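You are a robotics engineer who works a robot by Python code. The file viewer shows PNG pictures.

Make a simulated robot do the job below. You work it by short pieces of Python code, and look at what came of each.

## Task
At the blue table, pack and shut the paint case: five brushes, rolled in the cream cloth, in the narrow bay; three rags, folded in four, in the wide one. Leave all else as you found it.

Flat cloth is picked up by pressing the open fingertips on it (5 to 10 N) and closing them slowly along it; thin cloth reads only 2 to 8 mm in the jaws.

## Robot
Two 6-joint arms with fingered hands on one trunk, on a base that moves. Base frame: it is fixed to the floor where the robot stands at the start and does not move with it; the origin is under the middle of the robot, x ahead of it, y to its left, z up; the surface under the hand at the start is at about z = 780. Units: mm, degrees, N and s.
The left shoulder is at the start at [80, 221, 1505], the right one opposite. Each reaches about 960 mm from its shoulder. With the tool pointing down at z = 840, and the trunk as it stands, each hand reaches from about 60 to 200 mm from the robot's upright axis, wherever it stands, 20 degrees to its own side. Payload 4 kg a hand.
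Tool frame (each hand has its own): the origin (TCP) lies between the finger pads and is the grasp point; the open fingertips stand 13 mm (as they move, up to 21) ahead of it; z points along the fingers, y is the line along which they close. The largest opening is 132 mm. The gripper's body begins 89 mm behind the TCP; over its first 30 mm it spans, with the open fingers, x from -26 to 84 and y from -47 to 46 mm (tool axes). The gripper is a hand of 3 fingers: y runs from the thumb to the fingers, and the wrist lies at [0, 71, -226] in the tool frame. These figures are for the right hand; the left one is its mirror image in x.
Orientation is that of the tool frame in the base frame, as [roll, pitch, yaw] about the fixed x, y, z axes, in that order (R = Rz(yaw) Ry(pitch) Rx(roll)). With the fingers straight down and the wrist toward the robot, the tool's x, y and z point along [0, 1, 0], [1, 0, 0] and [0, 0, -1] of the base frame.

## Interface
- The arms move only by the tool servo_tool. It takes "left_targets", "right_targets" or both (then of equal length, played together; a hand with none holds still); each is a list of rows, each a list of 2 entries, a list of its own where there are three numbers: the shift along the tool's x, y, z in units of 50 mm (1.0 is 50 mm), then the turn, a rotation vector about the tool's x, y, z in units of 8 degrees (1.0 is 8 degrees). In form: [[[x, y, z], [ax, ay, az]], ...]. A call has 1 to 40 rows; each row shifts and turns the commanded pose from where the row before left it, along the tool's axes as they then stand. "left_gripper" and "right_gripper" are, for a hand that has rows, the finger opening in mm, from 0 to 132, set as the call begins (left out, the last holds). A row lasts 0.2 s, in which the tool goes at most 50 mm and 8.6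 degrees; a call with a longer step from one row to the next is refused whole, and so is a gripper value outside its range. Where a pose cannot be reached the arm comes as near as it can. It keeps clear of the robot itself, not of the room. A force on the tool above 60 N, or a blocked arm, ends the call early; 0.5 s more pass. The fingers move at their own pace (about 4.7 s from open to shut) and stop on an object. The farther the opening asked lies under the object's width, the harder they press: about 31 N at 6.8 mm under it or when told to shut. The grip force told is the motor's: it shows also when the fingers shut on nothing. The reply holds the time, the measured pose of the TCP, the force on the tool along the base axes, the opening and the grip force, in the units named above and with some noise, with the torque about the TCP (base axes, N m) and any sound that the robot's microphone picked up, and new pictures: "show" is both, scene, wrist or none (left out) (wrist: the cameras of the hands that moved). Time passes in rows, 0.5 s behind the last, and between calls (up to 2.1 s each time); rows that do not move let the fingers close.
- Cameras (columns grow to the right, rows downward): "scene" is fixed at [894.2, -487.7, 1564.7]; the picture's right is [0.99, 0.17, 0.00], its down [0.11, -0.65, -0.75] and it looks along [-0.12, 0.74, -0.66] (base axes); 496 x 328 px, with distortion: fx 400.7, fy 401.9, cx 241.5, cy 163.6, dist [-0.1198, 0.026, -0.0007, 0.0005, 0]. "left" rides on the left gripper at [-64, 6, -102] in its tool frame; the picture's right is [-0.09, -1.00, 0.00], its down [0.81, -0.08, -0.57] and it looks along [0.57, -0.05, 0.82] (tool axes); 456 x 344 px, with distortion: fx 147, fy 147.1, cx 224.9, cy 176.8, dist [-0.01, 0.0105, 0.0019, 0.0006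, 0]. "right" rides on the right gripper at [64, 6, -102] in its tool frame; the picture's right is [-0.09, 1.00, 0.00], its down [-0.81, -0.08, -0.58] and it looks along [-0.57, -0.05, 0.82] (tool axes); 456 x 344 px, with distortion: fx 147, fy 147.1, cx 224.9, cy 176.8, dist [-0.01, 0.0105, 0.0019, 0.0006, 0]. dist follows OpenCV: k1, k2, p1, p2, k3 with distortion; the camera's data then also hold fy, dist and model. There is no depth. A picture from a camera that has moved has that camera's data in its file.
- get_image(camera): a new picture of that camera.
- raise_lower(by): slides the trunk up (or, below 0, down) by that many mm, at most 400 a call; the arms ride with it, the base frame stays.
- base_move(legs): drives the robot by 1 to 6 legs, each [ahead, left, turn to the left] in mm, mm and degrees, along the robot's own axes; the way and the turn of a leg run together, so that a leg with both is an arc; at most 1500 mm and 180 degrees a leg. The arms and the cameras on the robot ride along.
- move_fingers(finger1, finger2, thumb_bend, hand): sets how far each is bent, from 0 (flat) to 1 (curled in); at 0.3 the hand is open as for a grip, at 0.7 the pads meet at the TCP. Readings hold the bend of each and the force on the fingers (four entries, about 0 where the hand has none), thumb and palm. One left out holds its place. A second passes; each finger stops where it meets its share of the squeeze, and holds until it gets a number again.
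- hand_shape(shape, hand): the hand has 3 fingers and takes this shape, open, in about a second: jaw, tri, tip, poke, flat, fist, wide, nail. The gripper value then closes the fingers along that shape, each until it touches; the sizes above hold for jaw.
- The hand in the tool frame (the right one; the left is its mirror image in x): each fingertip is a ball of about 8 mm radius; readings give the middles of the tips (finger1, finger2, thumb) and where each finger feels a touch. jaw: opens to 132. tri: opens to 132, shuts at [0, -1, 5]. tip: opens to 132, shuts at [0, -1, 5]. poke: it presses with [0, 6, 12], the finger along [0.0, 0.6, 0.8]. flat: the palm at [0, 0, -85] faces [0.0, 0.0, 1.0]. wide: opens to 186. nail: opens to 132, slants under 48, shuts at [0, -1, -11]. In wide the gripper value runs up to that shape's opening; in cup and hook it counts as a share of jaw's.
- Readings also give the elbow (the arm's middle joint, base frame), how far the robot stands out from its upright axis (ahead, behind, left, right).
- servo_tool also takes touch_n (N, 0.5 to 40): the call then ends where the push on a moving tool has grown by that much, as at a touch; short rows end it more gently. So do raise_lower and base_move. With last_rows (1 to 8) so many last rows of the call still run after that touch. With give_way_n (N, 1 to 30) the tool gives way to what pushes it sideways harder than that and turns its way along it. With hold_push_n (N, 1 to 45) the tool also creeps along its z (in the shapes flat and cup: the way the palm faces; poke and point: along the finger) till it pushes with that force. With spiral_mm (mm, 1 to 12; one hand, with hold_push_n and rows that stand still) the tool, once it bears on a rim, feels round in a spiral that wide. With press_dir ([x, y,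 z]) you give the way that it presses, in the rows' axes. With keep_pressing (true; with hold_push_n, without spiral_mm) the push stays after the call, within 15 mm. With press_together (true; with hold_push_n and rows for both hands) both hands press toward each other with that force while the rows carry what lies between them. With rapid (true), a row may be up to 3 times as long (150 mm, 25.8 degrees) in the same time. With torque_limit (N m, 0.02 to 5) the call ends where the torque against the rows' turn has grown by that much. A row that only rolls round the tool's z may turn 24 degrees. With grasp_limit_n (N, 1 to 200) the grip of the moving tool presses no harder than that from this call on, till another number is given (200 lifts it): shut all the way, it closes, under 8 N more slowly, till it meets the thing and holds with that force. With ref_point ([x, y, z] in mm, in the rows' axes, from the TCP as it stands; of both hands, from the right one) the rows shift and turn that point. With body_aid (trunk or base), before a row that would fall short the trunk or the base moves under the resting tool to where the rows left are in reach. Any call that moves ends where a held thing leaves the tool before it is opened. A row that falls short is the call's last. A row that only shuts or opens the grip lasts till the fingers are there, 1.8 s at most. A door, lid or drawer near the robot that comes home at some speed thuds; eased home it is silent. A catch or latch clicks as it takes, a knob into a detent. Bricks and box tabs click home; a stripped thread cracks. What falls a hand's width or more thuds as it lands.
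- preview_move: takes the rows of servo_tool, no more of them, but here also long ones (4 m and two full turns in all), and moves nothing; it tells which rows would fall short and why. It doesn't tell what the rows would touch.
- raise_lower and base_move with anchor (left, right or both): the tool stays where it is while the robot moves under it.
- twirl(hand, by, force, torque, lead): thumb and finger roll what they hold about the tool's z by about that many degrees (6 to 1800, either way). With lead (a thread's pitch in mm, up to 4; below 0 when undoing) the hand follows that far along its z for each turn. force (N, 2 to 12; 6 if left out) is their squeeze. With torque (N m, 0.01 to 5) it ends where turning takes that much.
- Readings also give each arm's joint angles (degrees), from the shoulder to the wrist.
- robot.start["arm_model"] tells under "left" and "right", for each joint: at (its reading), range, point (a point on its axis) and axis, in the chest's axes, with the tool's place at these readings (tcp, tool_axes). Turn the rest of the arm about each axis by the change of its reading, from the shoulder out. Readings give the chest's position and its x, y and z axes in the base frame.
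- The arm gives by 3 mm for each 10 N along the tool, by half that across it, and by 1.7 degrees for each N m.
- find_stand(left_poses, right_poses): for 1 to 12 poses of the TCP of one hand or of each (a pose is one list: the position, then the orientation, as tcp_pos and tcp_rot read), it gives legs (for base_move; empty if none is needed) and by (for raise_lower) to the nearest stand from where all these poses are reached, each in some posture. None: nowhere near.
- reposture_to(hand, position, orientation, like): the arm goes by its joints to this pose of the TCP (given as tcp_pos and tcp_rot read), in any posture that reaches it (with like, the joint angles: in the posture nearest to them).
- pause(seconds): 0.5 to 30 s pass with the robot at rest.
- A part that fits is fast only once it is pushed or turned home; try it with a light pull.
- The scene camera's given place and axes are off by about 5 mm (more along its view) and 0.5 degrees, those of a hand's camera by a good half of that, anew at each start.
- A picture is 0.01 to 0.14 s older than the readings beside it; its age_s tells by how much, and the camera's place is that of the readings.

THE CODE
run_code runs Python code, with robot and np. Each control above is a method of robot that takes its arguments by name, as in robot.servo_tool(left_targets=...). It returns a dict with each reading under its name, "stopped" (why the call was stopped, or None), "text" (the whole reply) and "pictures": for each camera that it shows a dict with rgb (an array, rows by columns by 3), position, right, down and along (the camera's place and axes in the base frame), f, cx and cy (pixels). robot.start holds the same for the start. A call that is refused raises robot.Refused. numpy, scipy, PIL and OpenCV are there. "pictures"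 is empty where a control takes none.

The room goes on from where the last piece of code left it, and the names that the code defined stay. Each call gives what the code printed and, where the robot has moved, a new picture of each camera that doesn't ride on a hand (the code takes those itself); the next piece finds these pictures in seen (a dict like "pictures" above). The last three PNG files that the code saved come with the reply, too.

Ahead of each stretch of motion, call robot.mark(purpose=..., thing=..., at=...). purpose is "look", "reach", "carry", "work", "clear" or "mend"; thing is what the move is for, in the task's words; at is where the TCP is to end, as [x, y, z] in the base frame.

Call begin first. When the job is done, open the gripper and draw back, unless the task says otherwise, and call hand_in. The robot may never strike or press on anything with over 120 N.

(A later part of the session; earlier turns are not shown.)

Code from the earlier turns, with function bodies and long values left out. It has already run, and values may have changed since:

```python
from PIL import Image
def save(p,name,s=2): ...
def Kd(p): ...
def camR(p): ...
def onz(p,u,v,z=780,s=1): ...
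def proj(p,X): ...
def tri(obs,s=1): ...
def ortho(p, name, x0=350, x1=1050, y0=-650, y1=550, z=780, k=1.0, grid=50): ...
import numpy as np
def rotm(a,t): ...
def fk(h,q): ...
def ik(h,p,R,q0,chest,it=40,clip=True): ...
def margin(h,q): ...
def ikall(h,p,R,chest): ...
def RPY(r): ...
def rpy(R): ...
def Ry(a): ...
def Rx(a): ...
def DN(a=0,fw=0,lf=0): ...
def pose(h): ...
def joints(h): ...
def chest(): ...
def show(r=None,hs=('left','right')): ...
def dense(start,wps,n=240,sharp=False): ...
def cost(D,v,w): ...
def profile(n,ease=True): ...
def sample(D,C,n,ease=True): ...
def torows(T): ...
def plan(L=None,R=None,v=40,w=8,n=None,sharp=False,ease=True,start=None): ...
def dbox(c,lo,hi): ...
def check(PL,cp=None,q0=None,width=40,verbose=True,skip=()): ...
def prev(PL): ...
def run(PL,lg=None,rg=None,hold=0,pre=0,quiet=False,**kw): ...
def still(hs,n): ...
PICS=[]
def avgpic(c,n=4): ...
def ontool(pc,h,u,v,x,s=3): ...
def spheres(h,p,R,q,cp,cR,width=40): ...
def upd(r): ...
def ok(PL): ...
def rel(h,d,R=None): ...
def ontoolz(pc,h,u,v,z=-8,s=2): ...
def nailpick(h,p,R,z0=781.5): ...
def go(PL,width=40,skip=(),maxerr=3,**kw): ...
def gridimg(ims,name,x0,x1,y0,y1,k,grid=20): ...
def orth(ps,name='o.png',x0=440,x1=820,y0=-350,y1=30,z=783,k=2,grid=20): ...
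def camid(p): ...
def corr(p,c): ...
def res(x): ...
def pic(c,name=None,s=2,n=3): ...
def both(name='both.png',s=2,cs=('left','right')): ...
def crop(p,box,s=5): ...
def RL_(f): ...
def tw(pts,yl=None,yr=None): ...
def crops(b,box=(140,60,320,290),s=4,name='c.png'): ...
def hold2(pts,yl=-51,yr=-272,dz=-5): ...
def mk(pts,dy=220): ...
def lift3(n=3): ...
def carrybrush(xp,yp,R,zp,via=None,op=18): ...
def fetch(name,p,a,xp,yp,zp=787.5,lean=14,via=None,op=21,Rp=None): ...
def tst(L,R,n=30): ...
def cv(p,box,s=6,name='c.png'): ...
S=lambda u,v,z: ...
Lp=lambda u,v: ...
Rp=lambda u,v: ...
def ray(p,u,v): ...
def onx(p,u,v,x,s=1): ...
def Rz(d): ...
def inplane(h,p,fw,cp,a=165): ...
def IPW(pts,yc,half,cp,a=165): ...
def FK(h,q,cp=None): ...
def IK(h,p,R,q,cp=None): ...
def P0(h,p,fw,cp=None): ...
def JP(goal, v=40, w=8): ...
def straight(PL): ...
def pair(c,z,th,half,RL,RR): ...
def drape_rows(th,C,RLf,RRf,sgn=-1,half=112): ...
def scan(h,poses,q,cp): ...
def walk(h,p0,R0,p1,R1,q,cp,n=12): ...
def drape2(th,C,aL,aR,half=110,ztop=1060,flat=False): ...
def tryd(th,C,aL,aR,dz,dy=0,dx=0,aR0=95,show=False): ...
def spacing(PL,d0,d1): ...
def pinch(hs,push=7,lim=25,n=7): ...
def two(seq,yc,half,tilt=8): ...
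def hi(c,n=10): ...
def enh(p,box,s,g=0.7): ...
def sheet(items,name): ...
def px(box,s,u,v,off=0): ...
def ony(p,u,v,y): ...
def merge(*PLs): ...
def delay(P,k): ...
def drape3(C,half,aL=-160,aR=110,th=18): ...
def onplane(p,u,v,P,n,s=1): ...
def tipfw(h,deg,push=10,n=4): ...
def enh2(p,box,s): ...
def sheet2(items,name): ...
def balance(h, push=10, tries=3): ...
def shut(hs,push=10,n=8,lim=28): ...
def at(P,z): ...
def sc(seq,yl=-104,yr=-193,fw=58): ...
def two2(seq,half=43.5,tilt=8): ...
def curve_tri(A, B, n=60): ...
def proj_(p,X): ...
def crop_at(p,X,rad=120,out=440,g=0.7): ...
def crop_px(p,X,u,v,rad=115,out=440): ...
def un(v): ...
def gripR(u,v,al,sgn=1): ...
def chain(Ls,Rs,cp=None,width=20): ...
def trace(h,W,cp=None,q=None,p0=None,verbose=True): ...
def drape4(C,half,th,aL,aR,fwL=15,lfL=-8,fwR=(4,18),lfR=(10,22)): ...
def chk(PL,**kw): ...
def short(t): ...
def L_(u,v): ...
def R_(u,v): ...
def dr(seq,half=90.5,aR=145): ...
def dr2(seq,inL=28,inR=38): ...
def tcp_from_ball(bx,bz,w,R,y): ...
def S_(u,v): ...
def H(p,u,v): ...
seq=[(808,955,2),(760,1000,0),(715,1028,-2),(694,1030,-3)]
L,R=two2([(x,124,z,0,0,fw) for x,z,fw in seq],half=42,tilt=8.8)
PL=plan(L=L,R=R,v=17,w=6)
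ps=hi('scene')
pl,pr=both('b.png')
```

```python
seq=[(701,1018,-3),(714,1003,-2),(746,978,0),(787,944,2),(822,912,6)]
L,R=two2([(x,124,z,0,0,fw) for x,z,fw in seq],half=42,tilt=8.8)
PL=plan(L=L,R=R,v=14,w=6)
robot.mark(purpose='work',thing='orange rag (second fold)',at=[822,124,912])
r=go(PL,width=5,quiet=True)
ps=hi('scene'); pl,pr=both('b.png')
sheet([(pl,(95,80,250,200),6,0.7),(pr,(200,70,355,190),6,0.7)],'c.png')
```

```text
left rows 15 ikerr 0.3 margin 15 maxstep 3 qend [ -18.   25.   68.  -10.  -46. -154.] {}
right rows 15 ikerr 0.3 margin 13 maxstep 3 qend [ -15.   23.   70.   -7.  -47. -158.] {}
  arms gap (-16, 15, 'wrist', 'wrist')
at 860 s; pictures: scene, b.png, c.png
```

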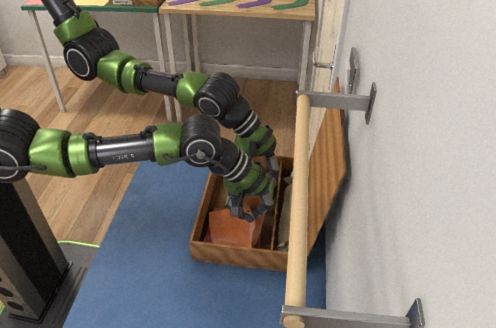

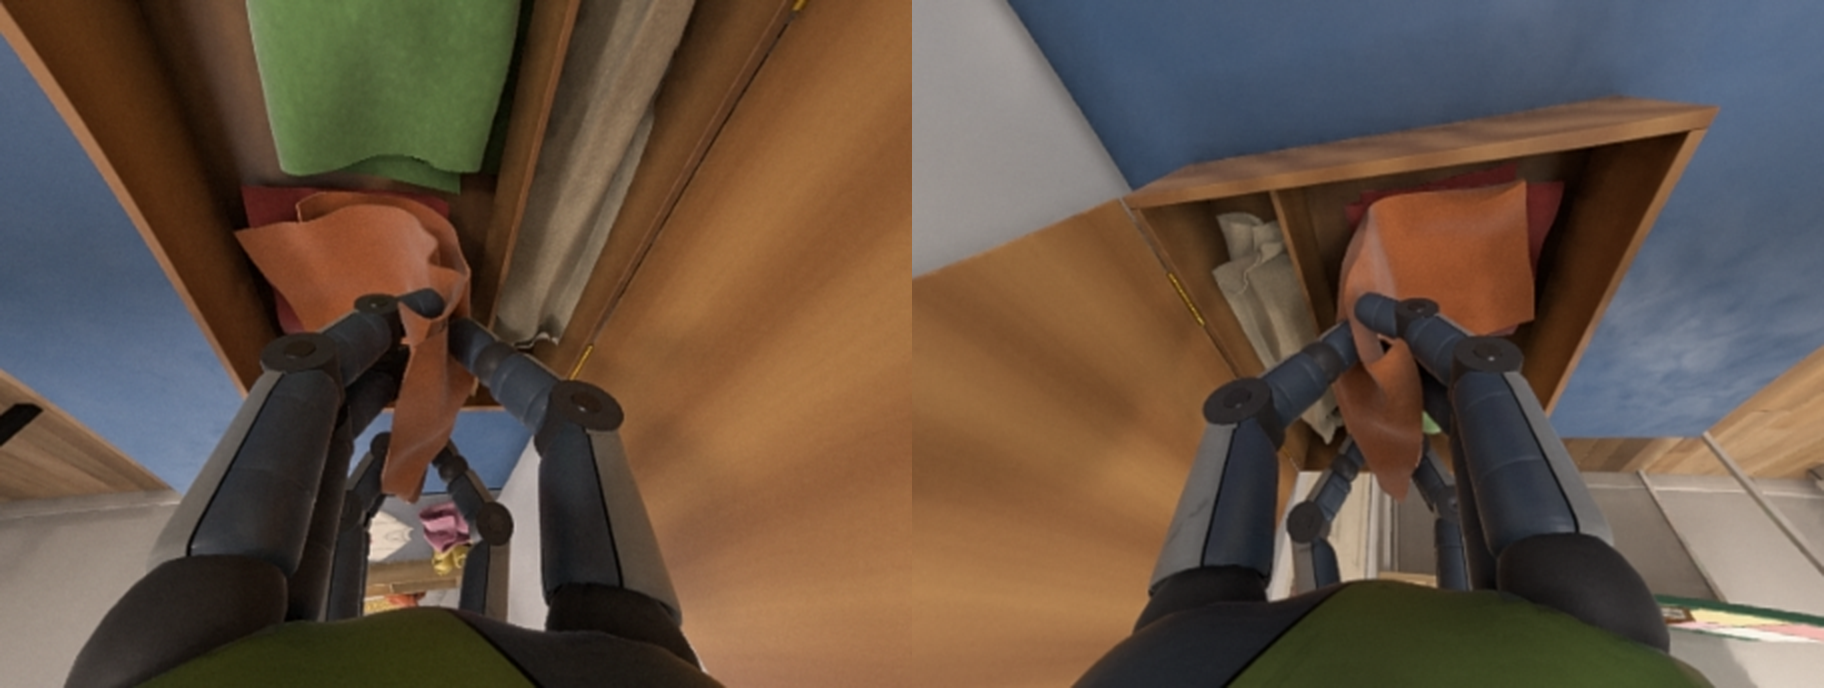

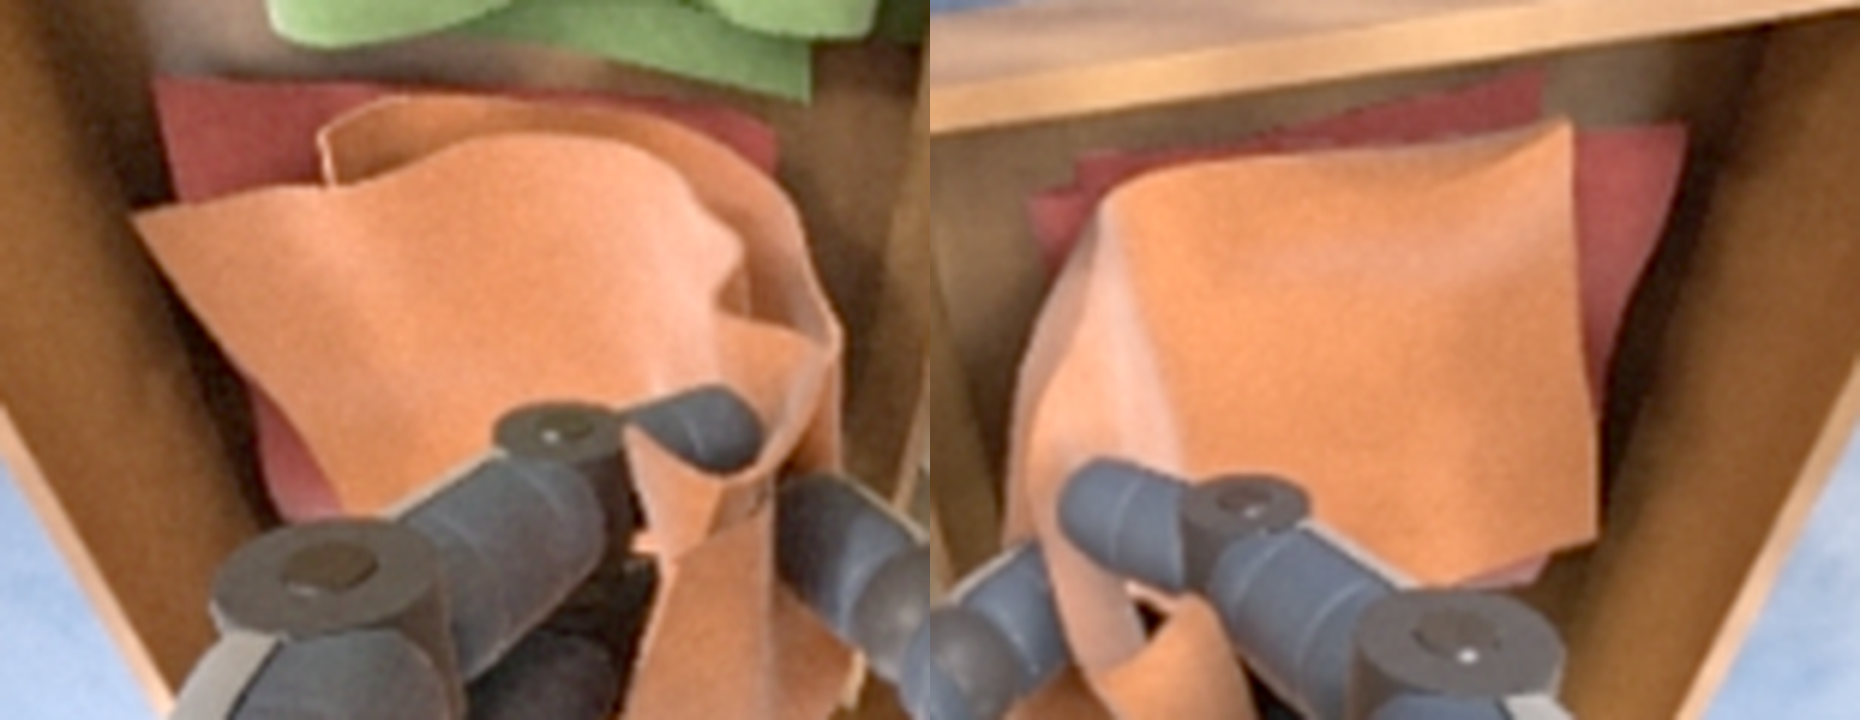

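```python
def L_(u,v): return (pl,)+px((95,80,250,200),6,u,v)
def R_(u,v): return (pr,)+px((200,70,355,190),6,u,v,930)
print('top left corner',tri([L_(133,215),R_(1597,541)]))
print('right corner',[onz(*R_(1570,122),z).round() for z in (800,806,812)])
print('low left',[onz(*L_(322,135),z).round() for z in (800,810,820)],[onz(*L_(385,98),z).round() for z in (800,)])
ps=hi('scene'); pl=hi('left')
sheet([(pl,(110,85,220,150),9,0.6),(ps,(195,195,275,255),11,0.7)],'c.png')
```

```text
top left corner (array([703.3, 160. , 807.5]), [1.0, 1.0])
right corner [array([731.,  60., 800.]), array([733.,  59., 806.]), array([736.,  57., 812.])]
low left [array([742., 177., 800.]), array([746., 180., 810.]), array([749., 184., 820.])] [array([756., 185., 800.])]
at 860 s; pictures: c.png
```

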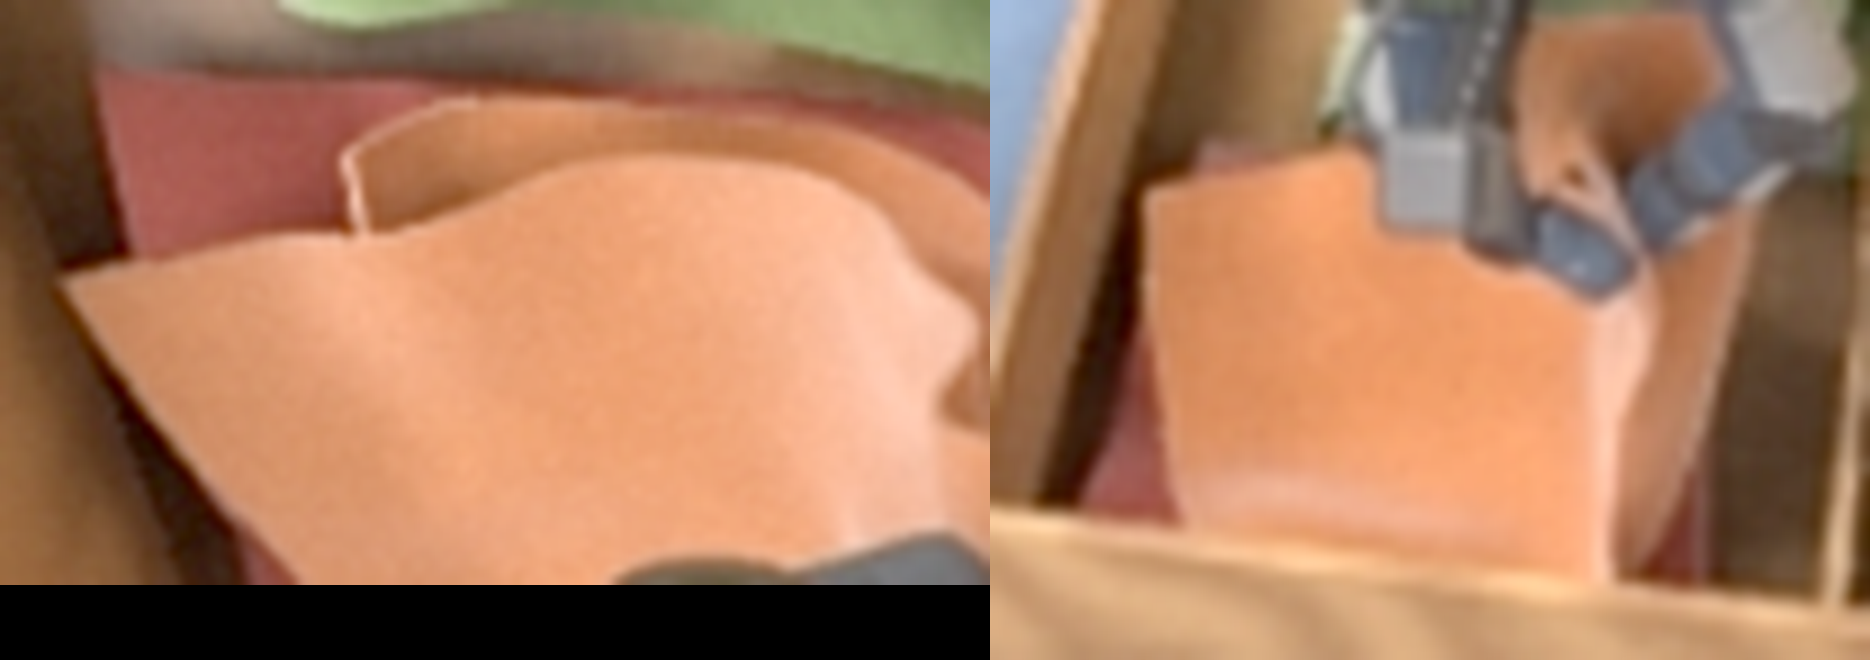

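```python
seq=[(843,900,8),(839,888,8),(812,864,8),(790,843,8),(777,831,8)]
L,R=two2([(x,123,z,0,0,fw) for x,z,fw in seq],half=42,tilt=8.5)
PL=plan(L=L,R=R,v=11,w=6)
robot.mark(purpose='work',thing='orange rag (second fold)',at=[777,123,831])
r=go(PL,width=5)
ps=hi('scene'); pl,pr=both('b.png')
sheet([(pl,(120,90,300,260),5,0.7),(pr,(150,90,330,260),5,0.7)],'c.png')
```

```text
left rows 14 ikerr 0.2 margin 18 maxstep 3 qend [ -20.   18.   63.  -17.  -35. -146.] {}
right rows 14 ikerr 0.3 margin 14 maxstep 3 qend [ -16.   16.   66.  -13.  -35. -151.] {}
  arms gap (-18, 6, 'wrist', 'wrist')
t 863.2 stopped None base [138.2, 137.4, 0.4] chest [146.0, 137.0, 1476.6] 
  left [776.1, 164.5, 831.5] [-172.3, -8.6, -88.9] F [0.3, 0.1, 0.3] w 0.0 g 25.1 q [ -20.2   17.1   64.9  -17.2  -35.7 -145.4] ff [0.0, 0.0, 0.0, 0.0, 0.0, 0.1]
  right [777.3, 80.8, 831.0] [-171.8, 8.5, -91.0] F [0.8, 1.3, -1.4] w 0.0 g 25.1 q [ -16.4   15.    67.7  -13.4  -35.  -151. ] ff [0.1, 0.0, 0.1, 0.0, 0.1, 0.0]
at 863 s; pictures: scene, b.png, c.png
```

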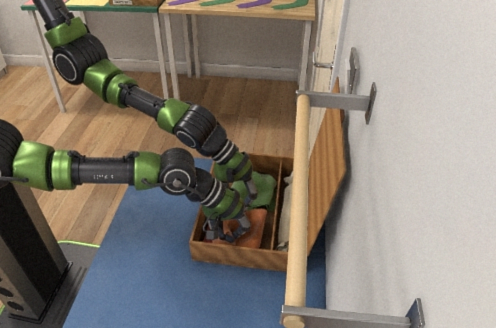

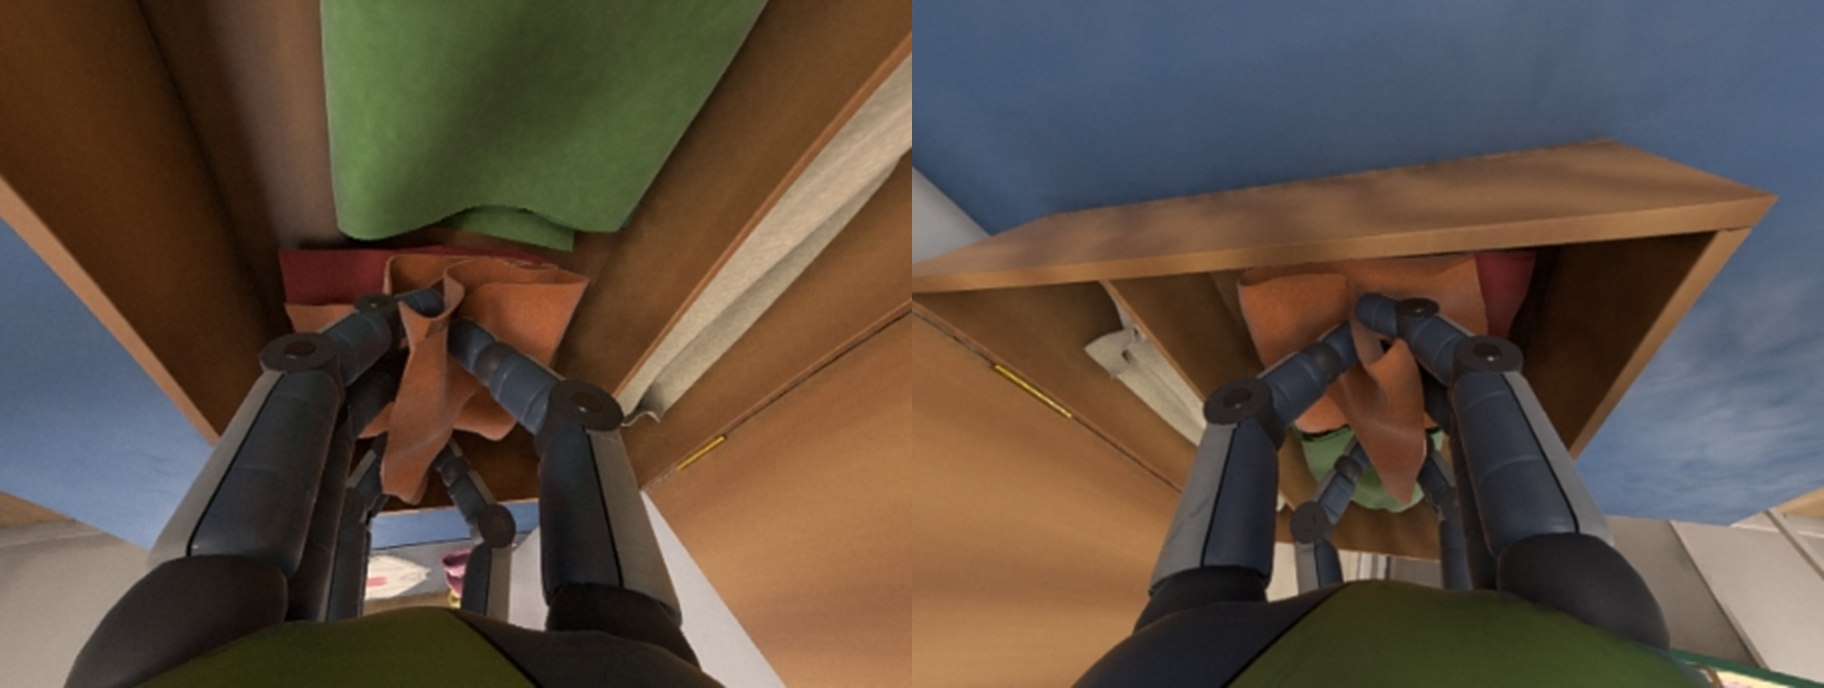

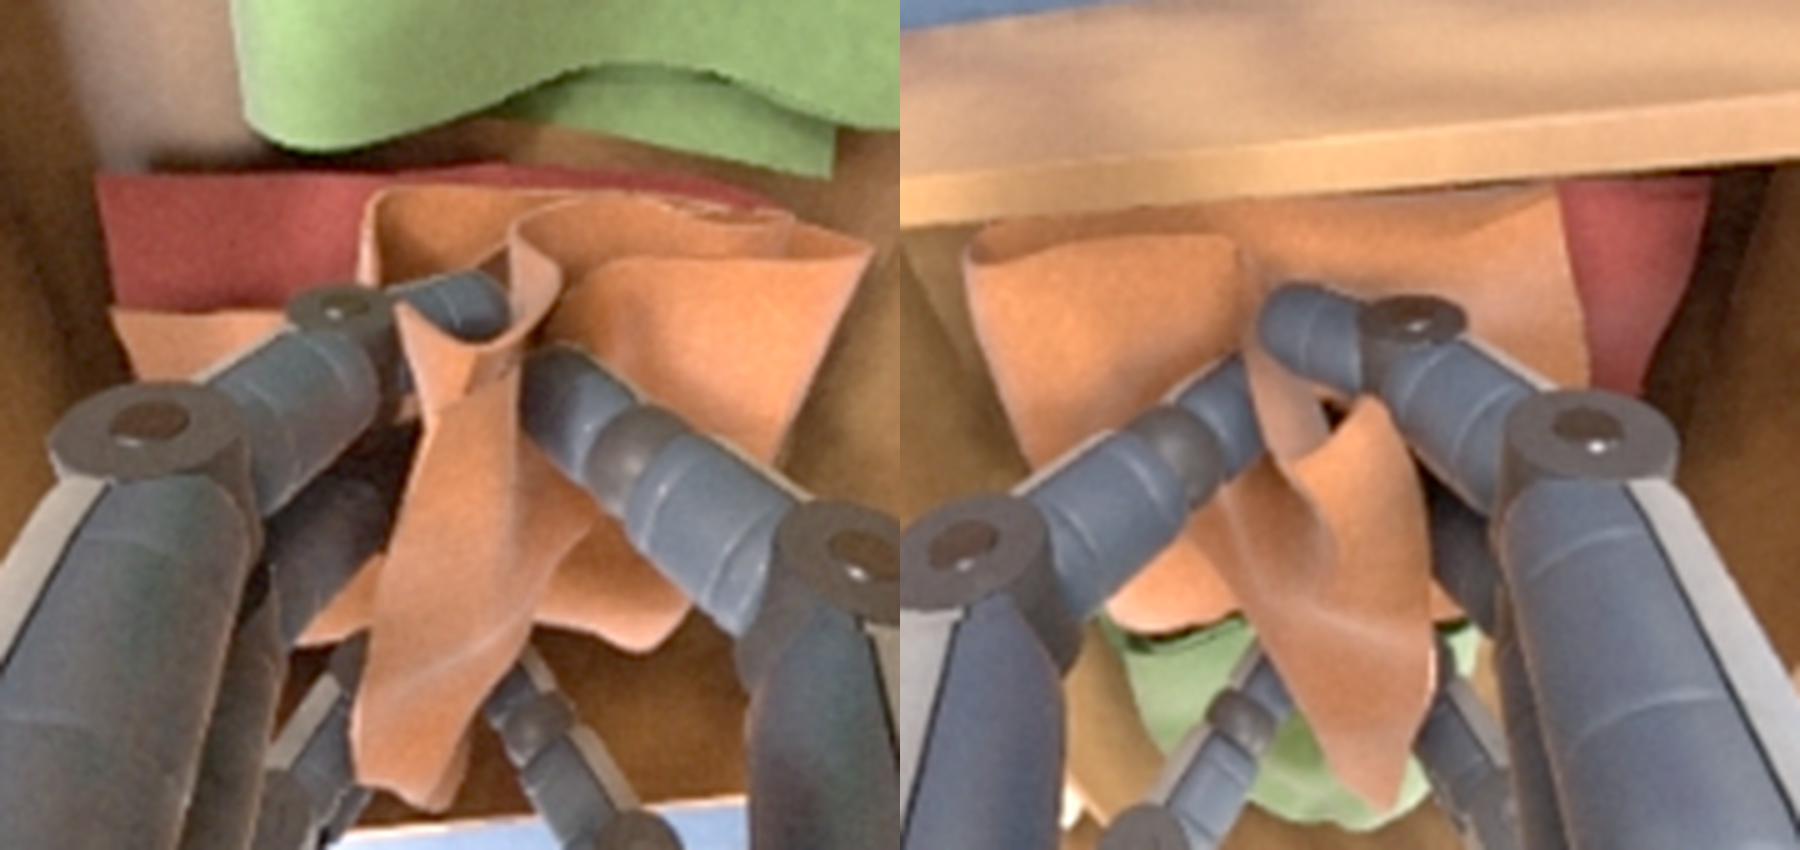

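```python
def L_(u,v): return (pl,)+px((120,90,300,260),5,u,v)
def R_(u,v): return (pr,)+px((150,90,330,260),5,u,v,900)
print('fold R',tri([R_(965,262),L_(645,650)]),'fold L',onz(*L_(872,247),806),onz(*L_(795,215),804))
print('low R',tri([R_(1557,185),L_(298,642)]),'low L',onz(*L_(110,308),806),onz(*L_(375,195),802))
print('base of standing part R',onz(*R_(1235,245),810),'L',onz(*L_(515,225),810),onz(*L_(590,270),812))
print('hem',tri([R_(1372,397),L_(435,810)]),tri([R_(1390,812),L_(398,303)]))
```

```text
fold R (array([832.1,  60.6, 816.9]), [0.2, 0.2]) fold L [847.4 184.4 806. ] [830.9 188.6 804. ]
low R (array([734.1,  57.2, 808. ]), [1.2, 1.2]) low L [712.1 164.1 806. ] [756.8 185.9 802. ]
base of standing part R [785.4  63.9 810. ] L [779.4 186.3 810. ] [793.  179.8 812. ]
hem (array([765.4,  60.7, 855. ]), [5.4, 5.4]) (array([760.6, 199.1, 853.1]), [0.2, 0.2])
at 863 s; pictures: none, as the robot has not moved
```

```python
L,R=two2([(768,123,835,0,0,9)],half=42,tilt=8.5)
PL=plan(L=L,R=R,n=3)
r=go(PL,width=16,quiet=True)
seq=[(756,841,6),(744,854,4),(736,880,4),(738,950,6)]
L,R=two2([(x,123,z,0,0,fw) for x,z,fw in seq],half=42,tilt=8.5)
PL=plan(L=L,R=R,v=12,w=6)
robot.mark(purpose='clear',thing='orange rag',at=[738,123,950])
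r=go(PL,width=17,lg=17,rg=17,pre=2)
ps=hi('scene'); pl,pr=both('b.png')
sheet([(pl,(170,70,310,190),6,0.7),(pr,(150,70,290,190),6,0.7)],'c.png')
```

```text
left rows 3 ikerr 0.1 margin 27 maxstep 1 qend [ -20.   16.   67.  -18.  -35. -145.] {}
right rows 3 ikerr 0.1 margin 21 maxstep 1 qend [ -17.   14.   70.  -14.  -35. -150.] {}
  arms gap (-18, 0, 'wrist', 'wrist')
left rows 13 ikerr 0.3 margin 19 maxstep 3 qend [ -21.   12.   92.  -11.  -59. -153.] {('finger', 'cfront'): (15, 3)}
right rows 13 ikerr 0.2 margin 16 maxstep 3 qend [ -17.   10.   95.   -9.  -59. -156.] {('finger', 'cfront'): (15, 3)}
  arms gap (-17, 13, 'wrist', 'wrist')
t 868.4 stopped None base [138.2, 137.4, 0.4] chest [145.7, 137.1, 1476.6] 
  left [737.4, 165.4, 949.5] [-173.9, -9.0, -89.0] F [0.5, 0.0, -0.5] w 17.7 g 0.2 q [ -21.3   10.9   93.7  -11.5  -59.1 -152.4] ff [0.0, 0.0, 0.0, 0.1, 0.0, 0.0]
  right [738.0, 80.3, 949.5] [-174.1, 8.4, -91.0] F [0.3, -0.1, -1.0] w 18.0 g 0.0 q [ -17.5    9.4   95.7   -9.1  -59.4 -156.4] ff [0.0, 0.0, 0.0, 0.0, 0.0, 0.0]
at 868 s; pictures: scene, b.png, c.png
```

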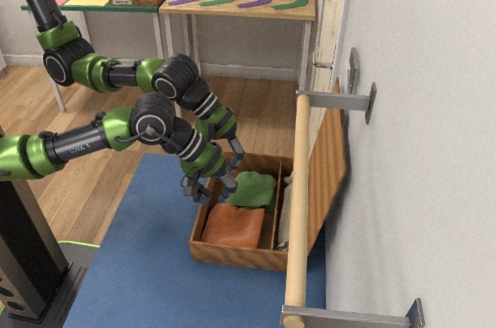

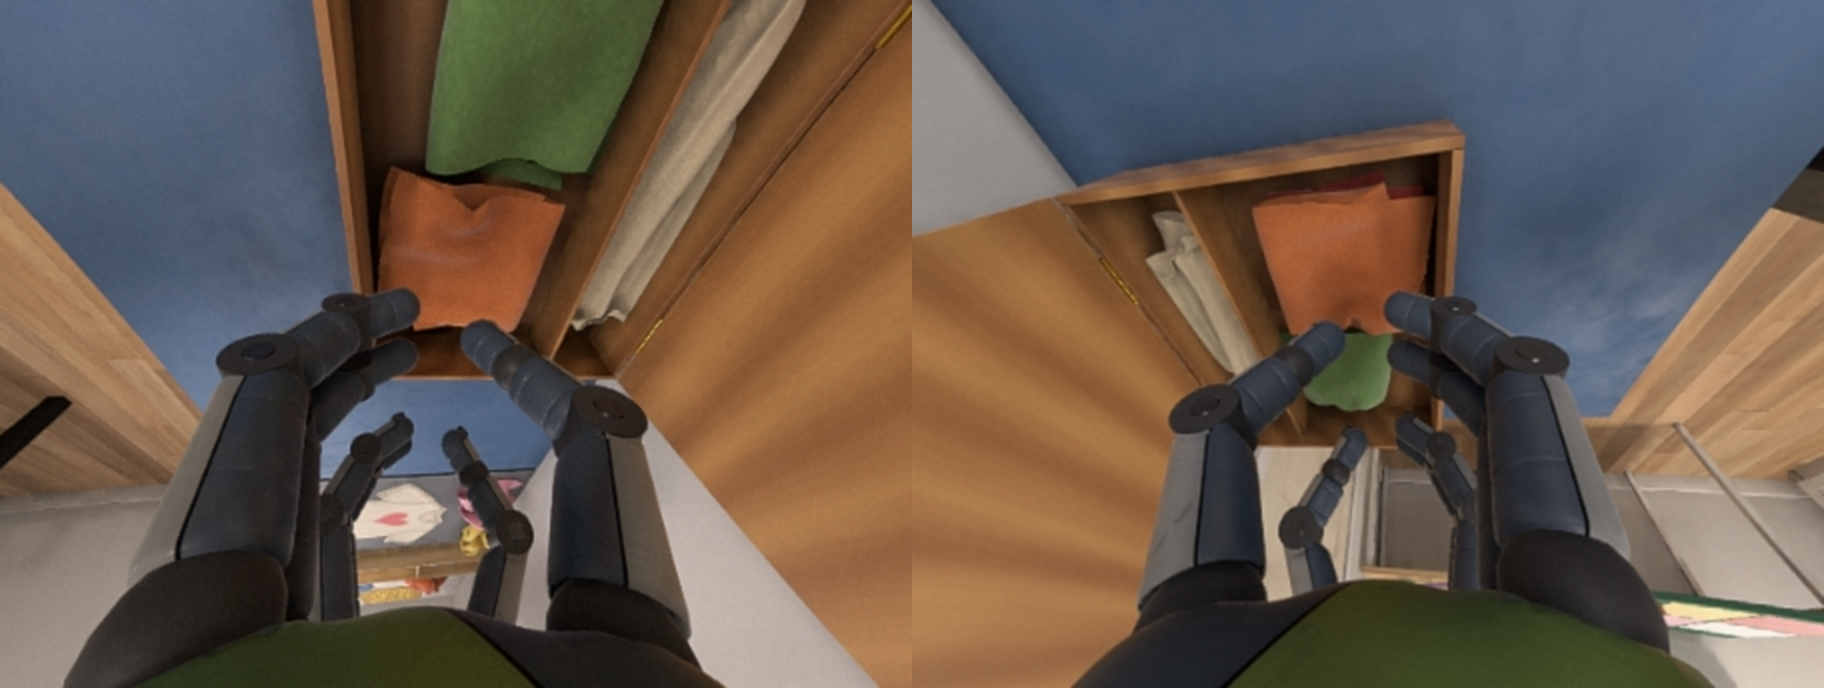

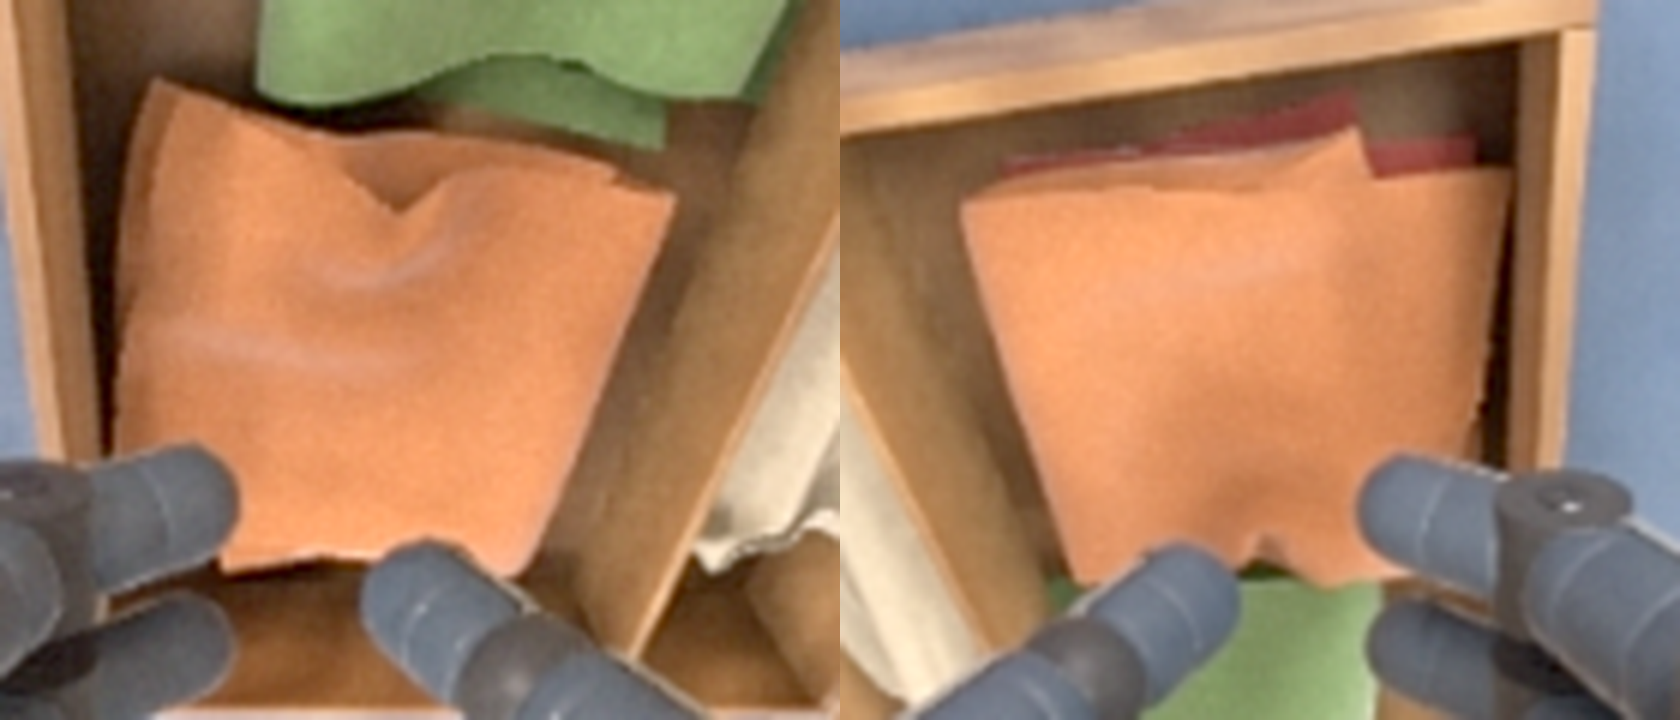

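```python
pl=hi('left'); pr=hi('right'); ps=hi('scene')
def L_(u,v): return (pl,)+px((170,70,310,190),6,u,v)
def R_(u,v): return (pr,)+px((150,70,290,190),6,u,v,840)
print('fold L',tri([L_(677,200),R_(1078,585)]),'fold R',tri([L_(520,577),R_(963,205)]))
print('low R',tri([L_(222,573),R_(1358,127)]),'top R',onz(*R_(1510,170),810),'top L',onz(*L_(158,78),818),'notch',tri([L_(397,212),R_(1268,537)]))
orth([ps,pl],'o.png',x0=660,x1=960,y0=10,y1=380,z=810,k=2.2)
Image.fromarray(enh(ps,(170,40,400,290),5,0.75)).save('s.png')
```

```text
fold L (array([838.4, 185.8, 815.9]), [0.4, 0.4]) fold R (array([833.5,  62.8, 813.2]), [0.8, 0.8])
low R (array([732.8,  56.1, 809.2]), [0.5, 0.5]) top R [697.1  68.6 810. ] top L [713.9 198.7 818. ] notch (array([771. , 174.1, 808.8]), [0.7, 0.7])
at 868 s; pictures: o.png, s.png
```

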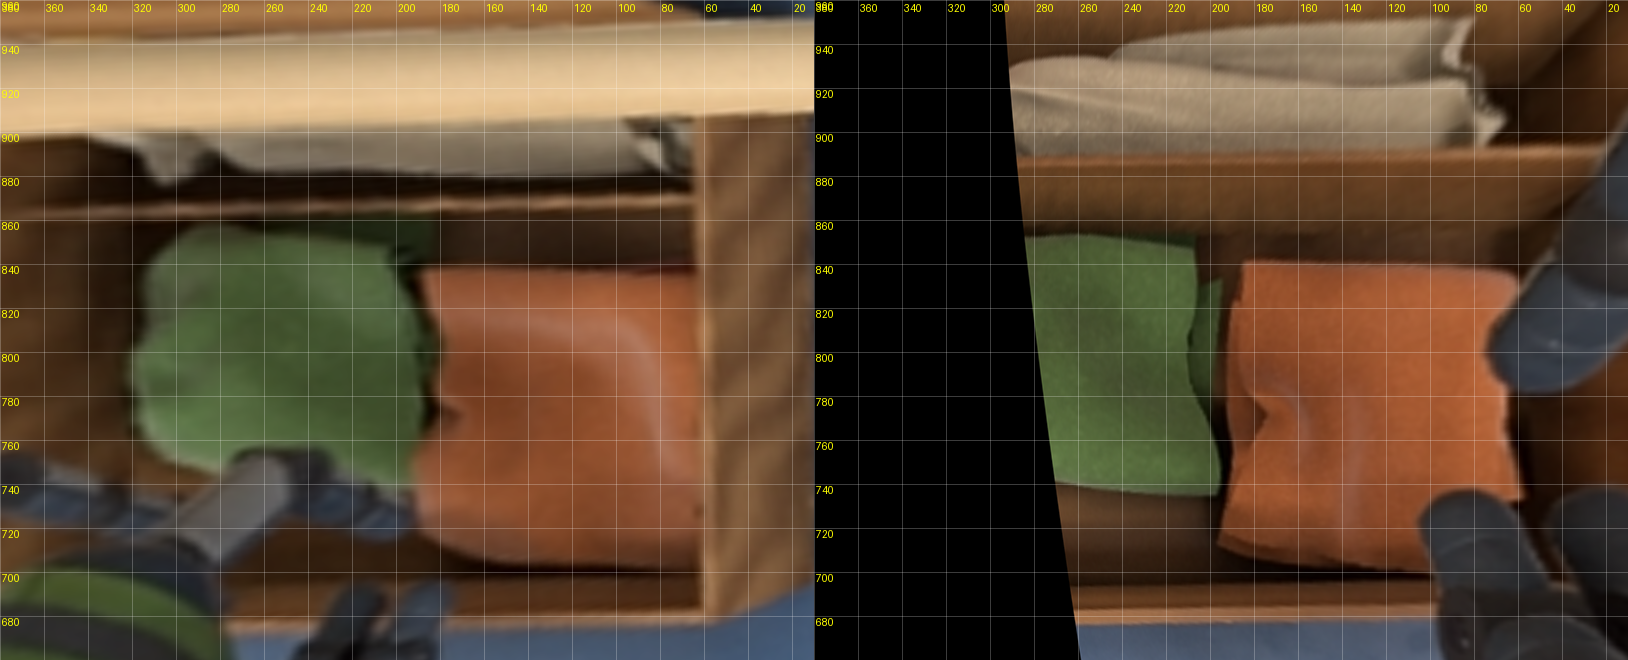

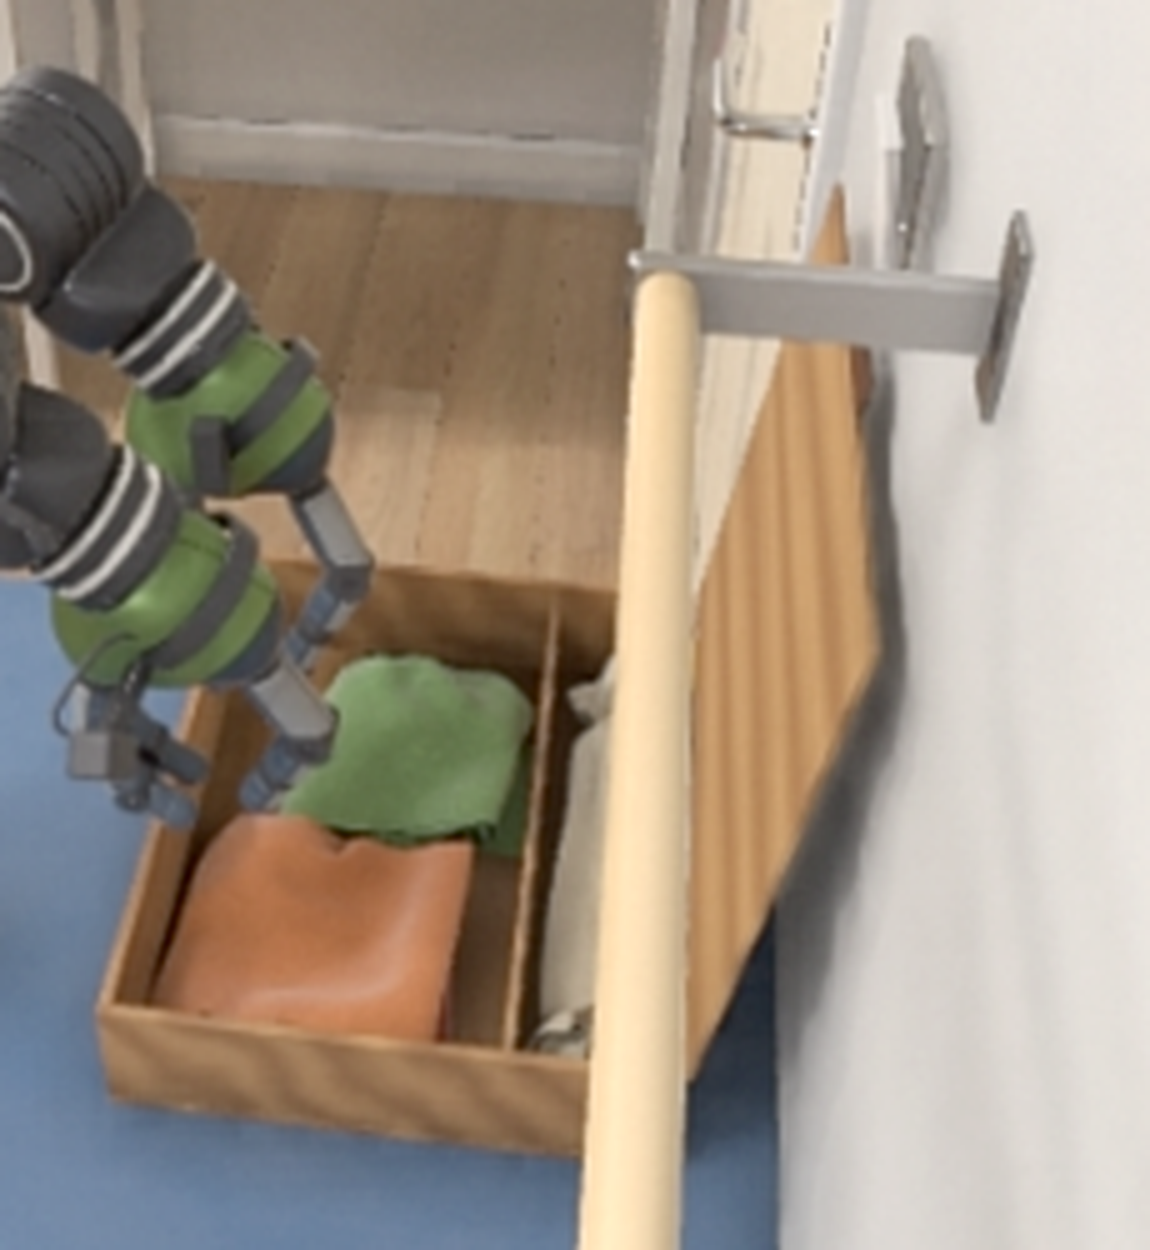

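```python
Xt=(985,190,1115)
cand=[]
for i,p in enumerate(PICS):
    if p['rgb'].shape[1]!=456: continue
    u_,v_,z_=proj_(p,Xt)
    if z_>40 and 10<u_<446 and 10<v_<295: cand.append((i,np.round(p['position']).astype(int).tolist(),int(u_),int(v_)))
print(len(PICS),cand[-40:])
```

```text
517 [(210, [684, -83, 1057], 186, 225), (213, [810, -94, 1070], 229, 272), (216, [809, -94, 1070], 229, 272), (218, [507, -80, 1103], 175, 208), (224, [528, -74, 934], 16, 277), (243, [413, -144, 1100], 396, 289), (259, [708, -273, 1199], 159, 271), (260, [716, 399, 1196], 351, 231), (279, [707, -235, 1224], 162, 265), (282, [707, -235, 1224], 162, 265), (302, [460, -311, 1104], 304, 199), (304, [460, -311, 1104], 304, 199), (357, [331, -265, 817], 111, 219), (359, [331, -265, 817], 111, 219), (361, [372, -263, 847], 120, 221), (363, [353, -264, 829], 116, 221), (365, [723, -271, 1204], 161, 270), (368, [722, -8, 1204], 95, 223), (453, [609, -13, 1124], 390, 270), (454, [422, -146, 1103], 269, 213), (455, [422, -146, 1103], 269, 213), (456, [609, -13, 1124], 390, 270), (459, [658, -25, 1120], 425, 283), (460, [529, -197, 1144], 174, 283), (462, [657, -25, 1120], 425, 283), (463, [528, -197, 1144], 174, 283), (481, [330, -344, 812], 125, 228), (483, [330, -344, 812], 125, 228), (485, [397, -343, 807], 124, 240), (487, [348, -338, 841], 131, 226), (489, [349, -338, 841], 131, 226), (491, [341, -335, 831], 128, 226), (493, [703, -342, 1205], 166, 272), (496, [699, 7, 1205], 81, 215)]
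at 868 s; pictures: none, as the robot has not moved
```

```python
ids=[496,495,456,459,260,368]
ims=[enh(PICS[i],(0,0,456,344),4/3,0.8) if False else np.array(Image.fromarray(PICS[i]['rgb']).resize((912,688),Image.LANCZOS)) for i in ids]
Image.fromarray(np.hstack(ims[:2])).save('c1.png'); Image.fromarray(np.hstack(ims[2:4])).save('c2.png'); Image.fromarray(np.hstack(ims[4:])).save('c3.png')
print([np.round(PICS[i]['position']) for i in ids])
```

```text
[array([ 699.,    7., 1205.]), array([ 706.,  250., 1200.]), array([ 609.,  -13., 1124.]), array([ 658.,  -25., 1120.]), array([ 716.,  399., 1196.]), array([ 722.,   -8., 1204.])]
at 868 s; pictures: c1.png, c2.png, c3.png
```

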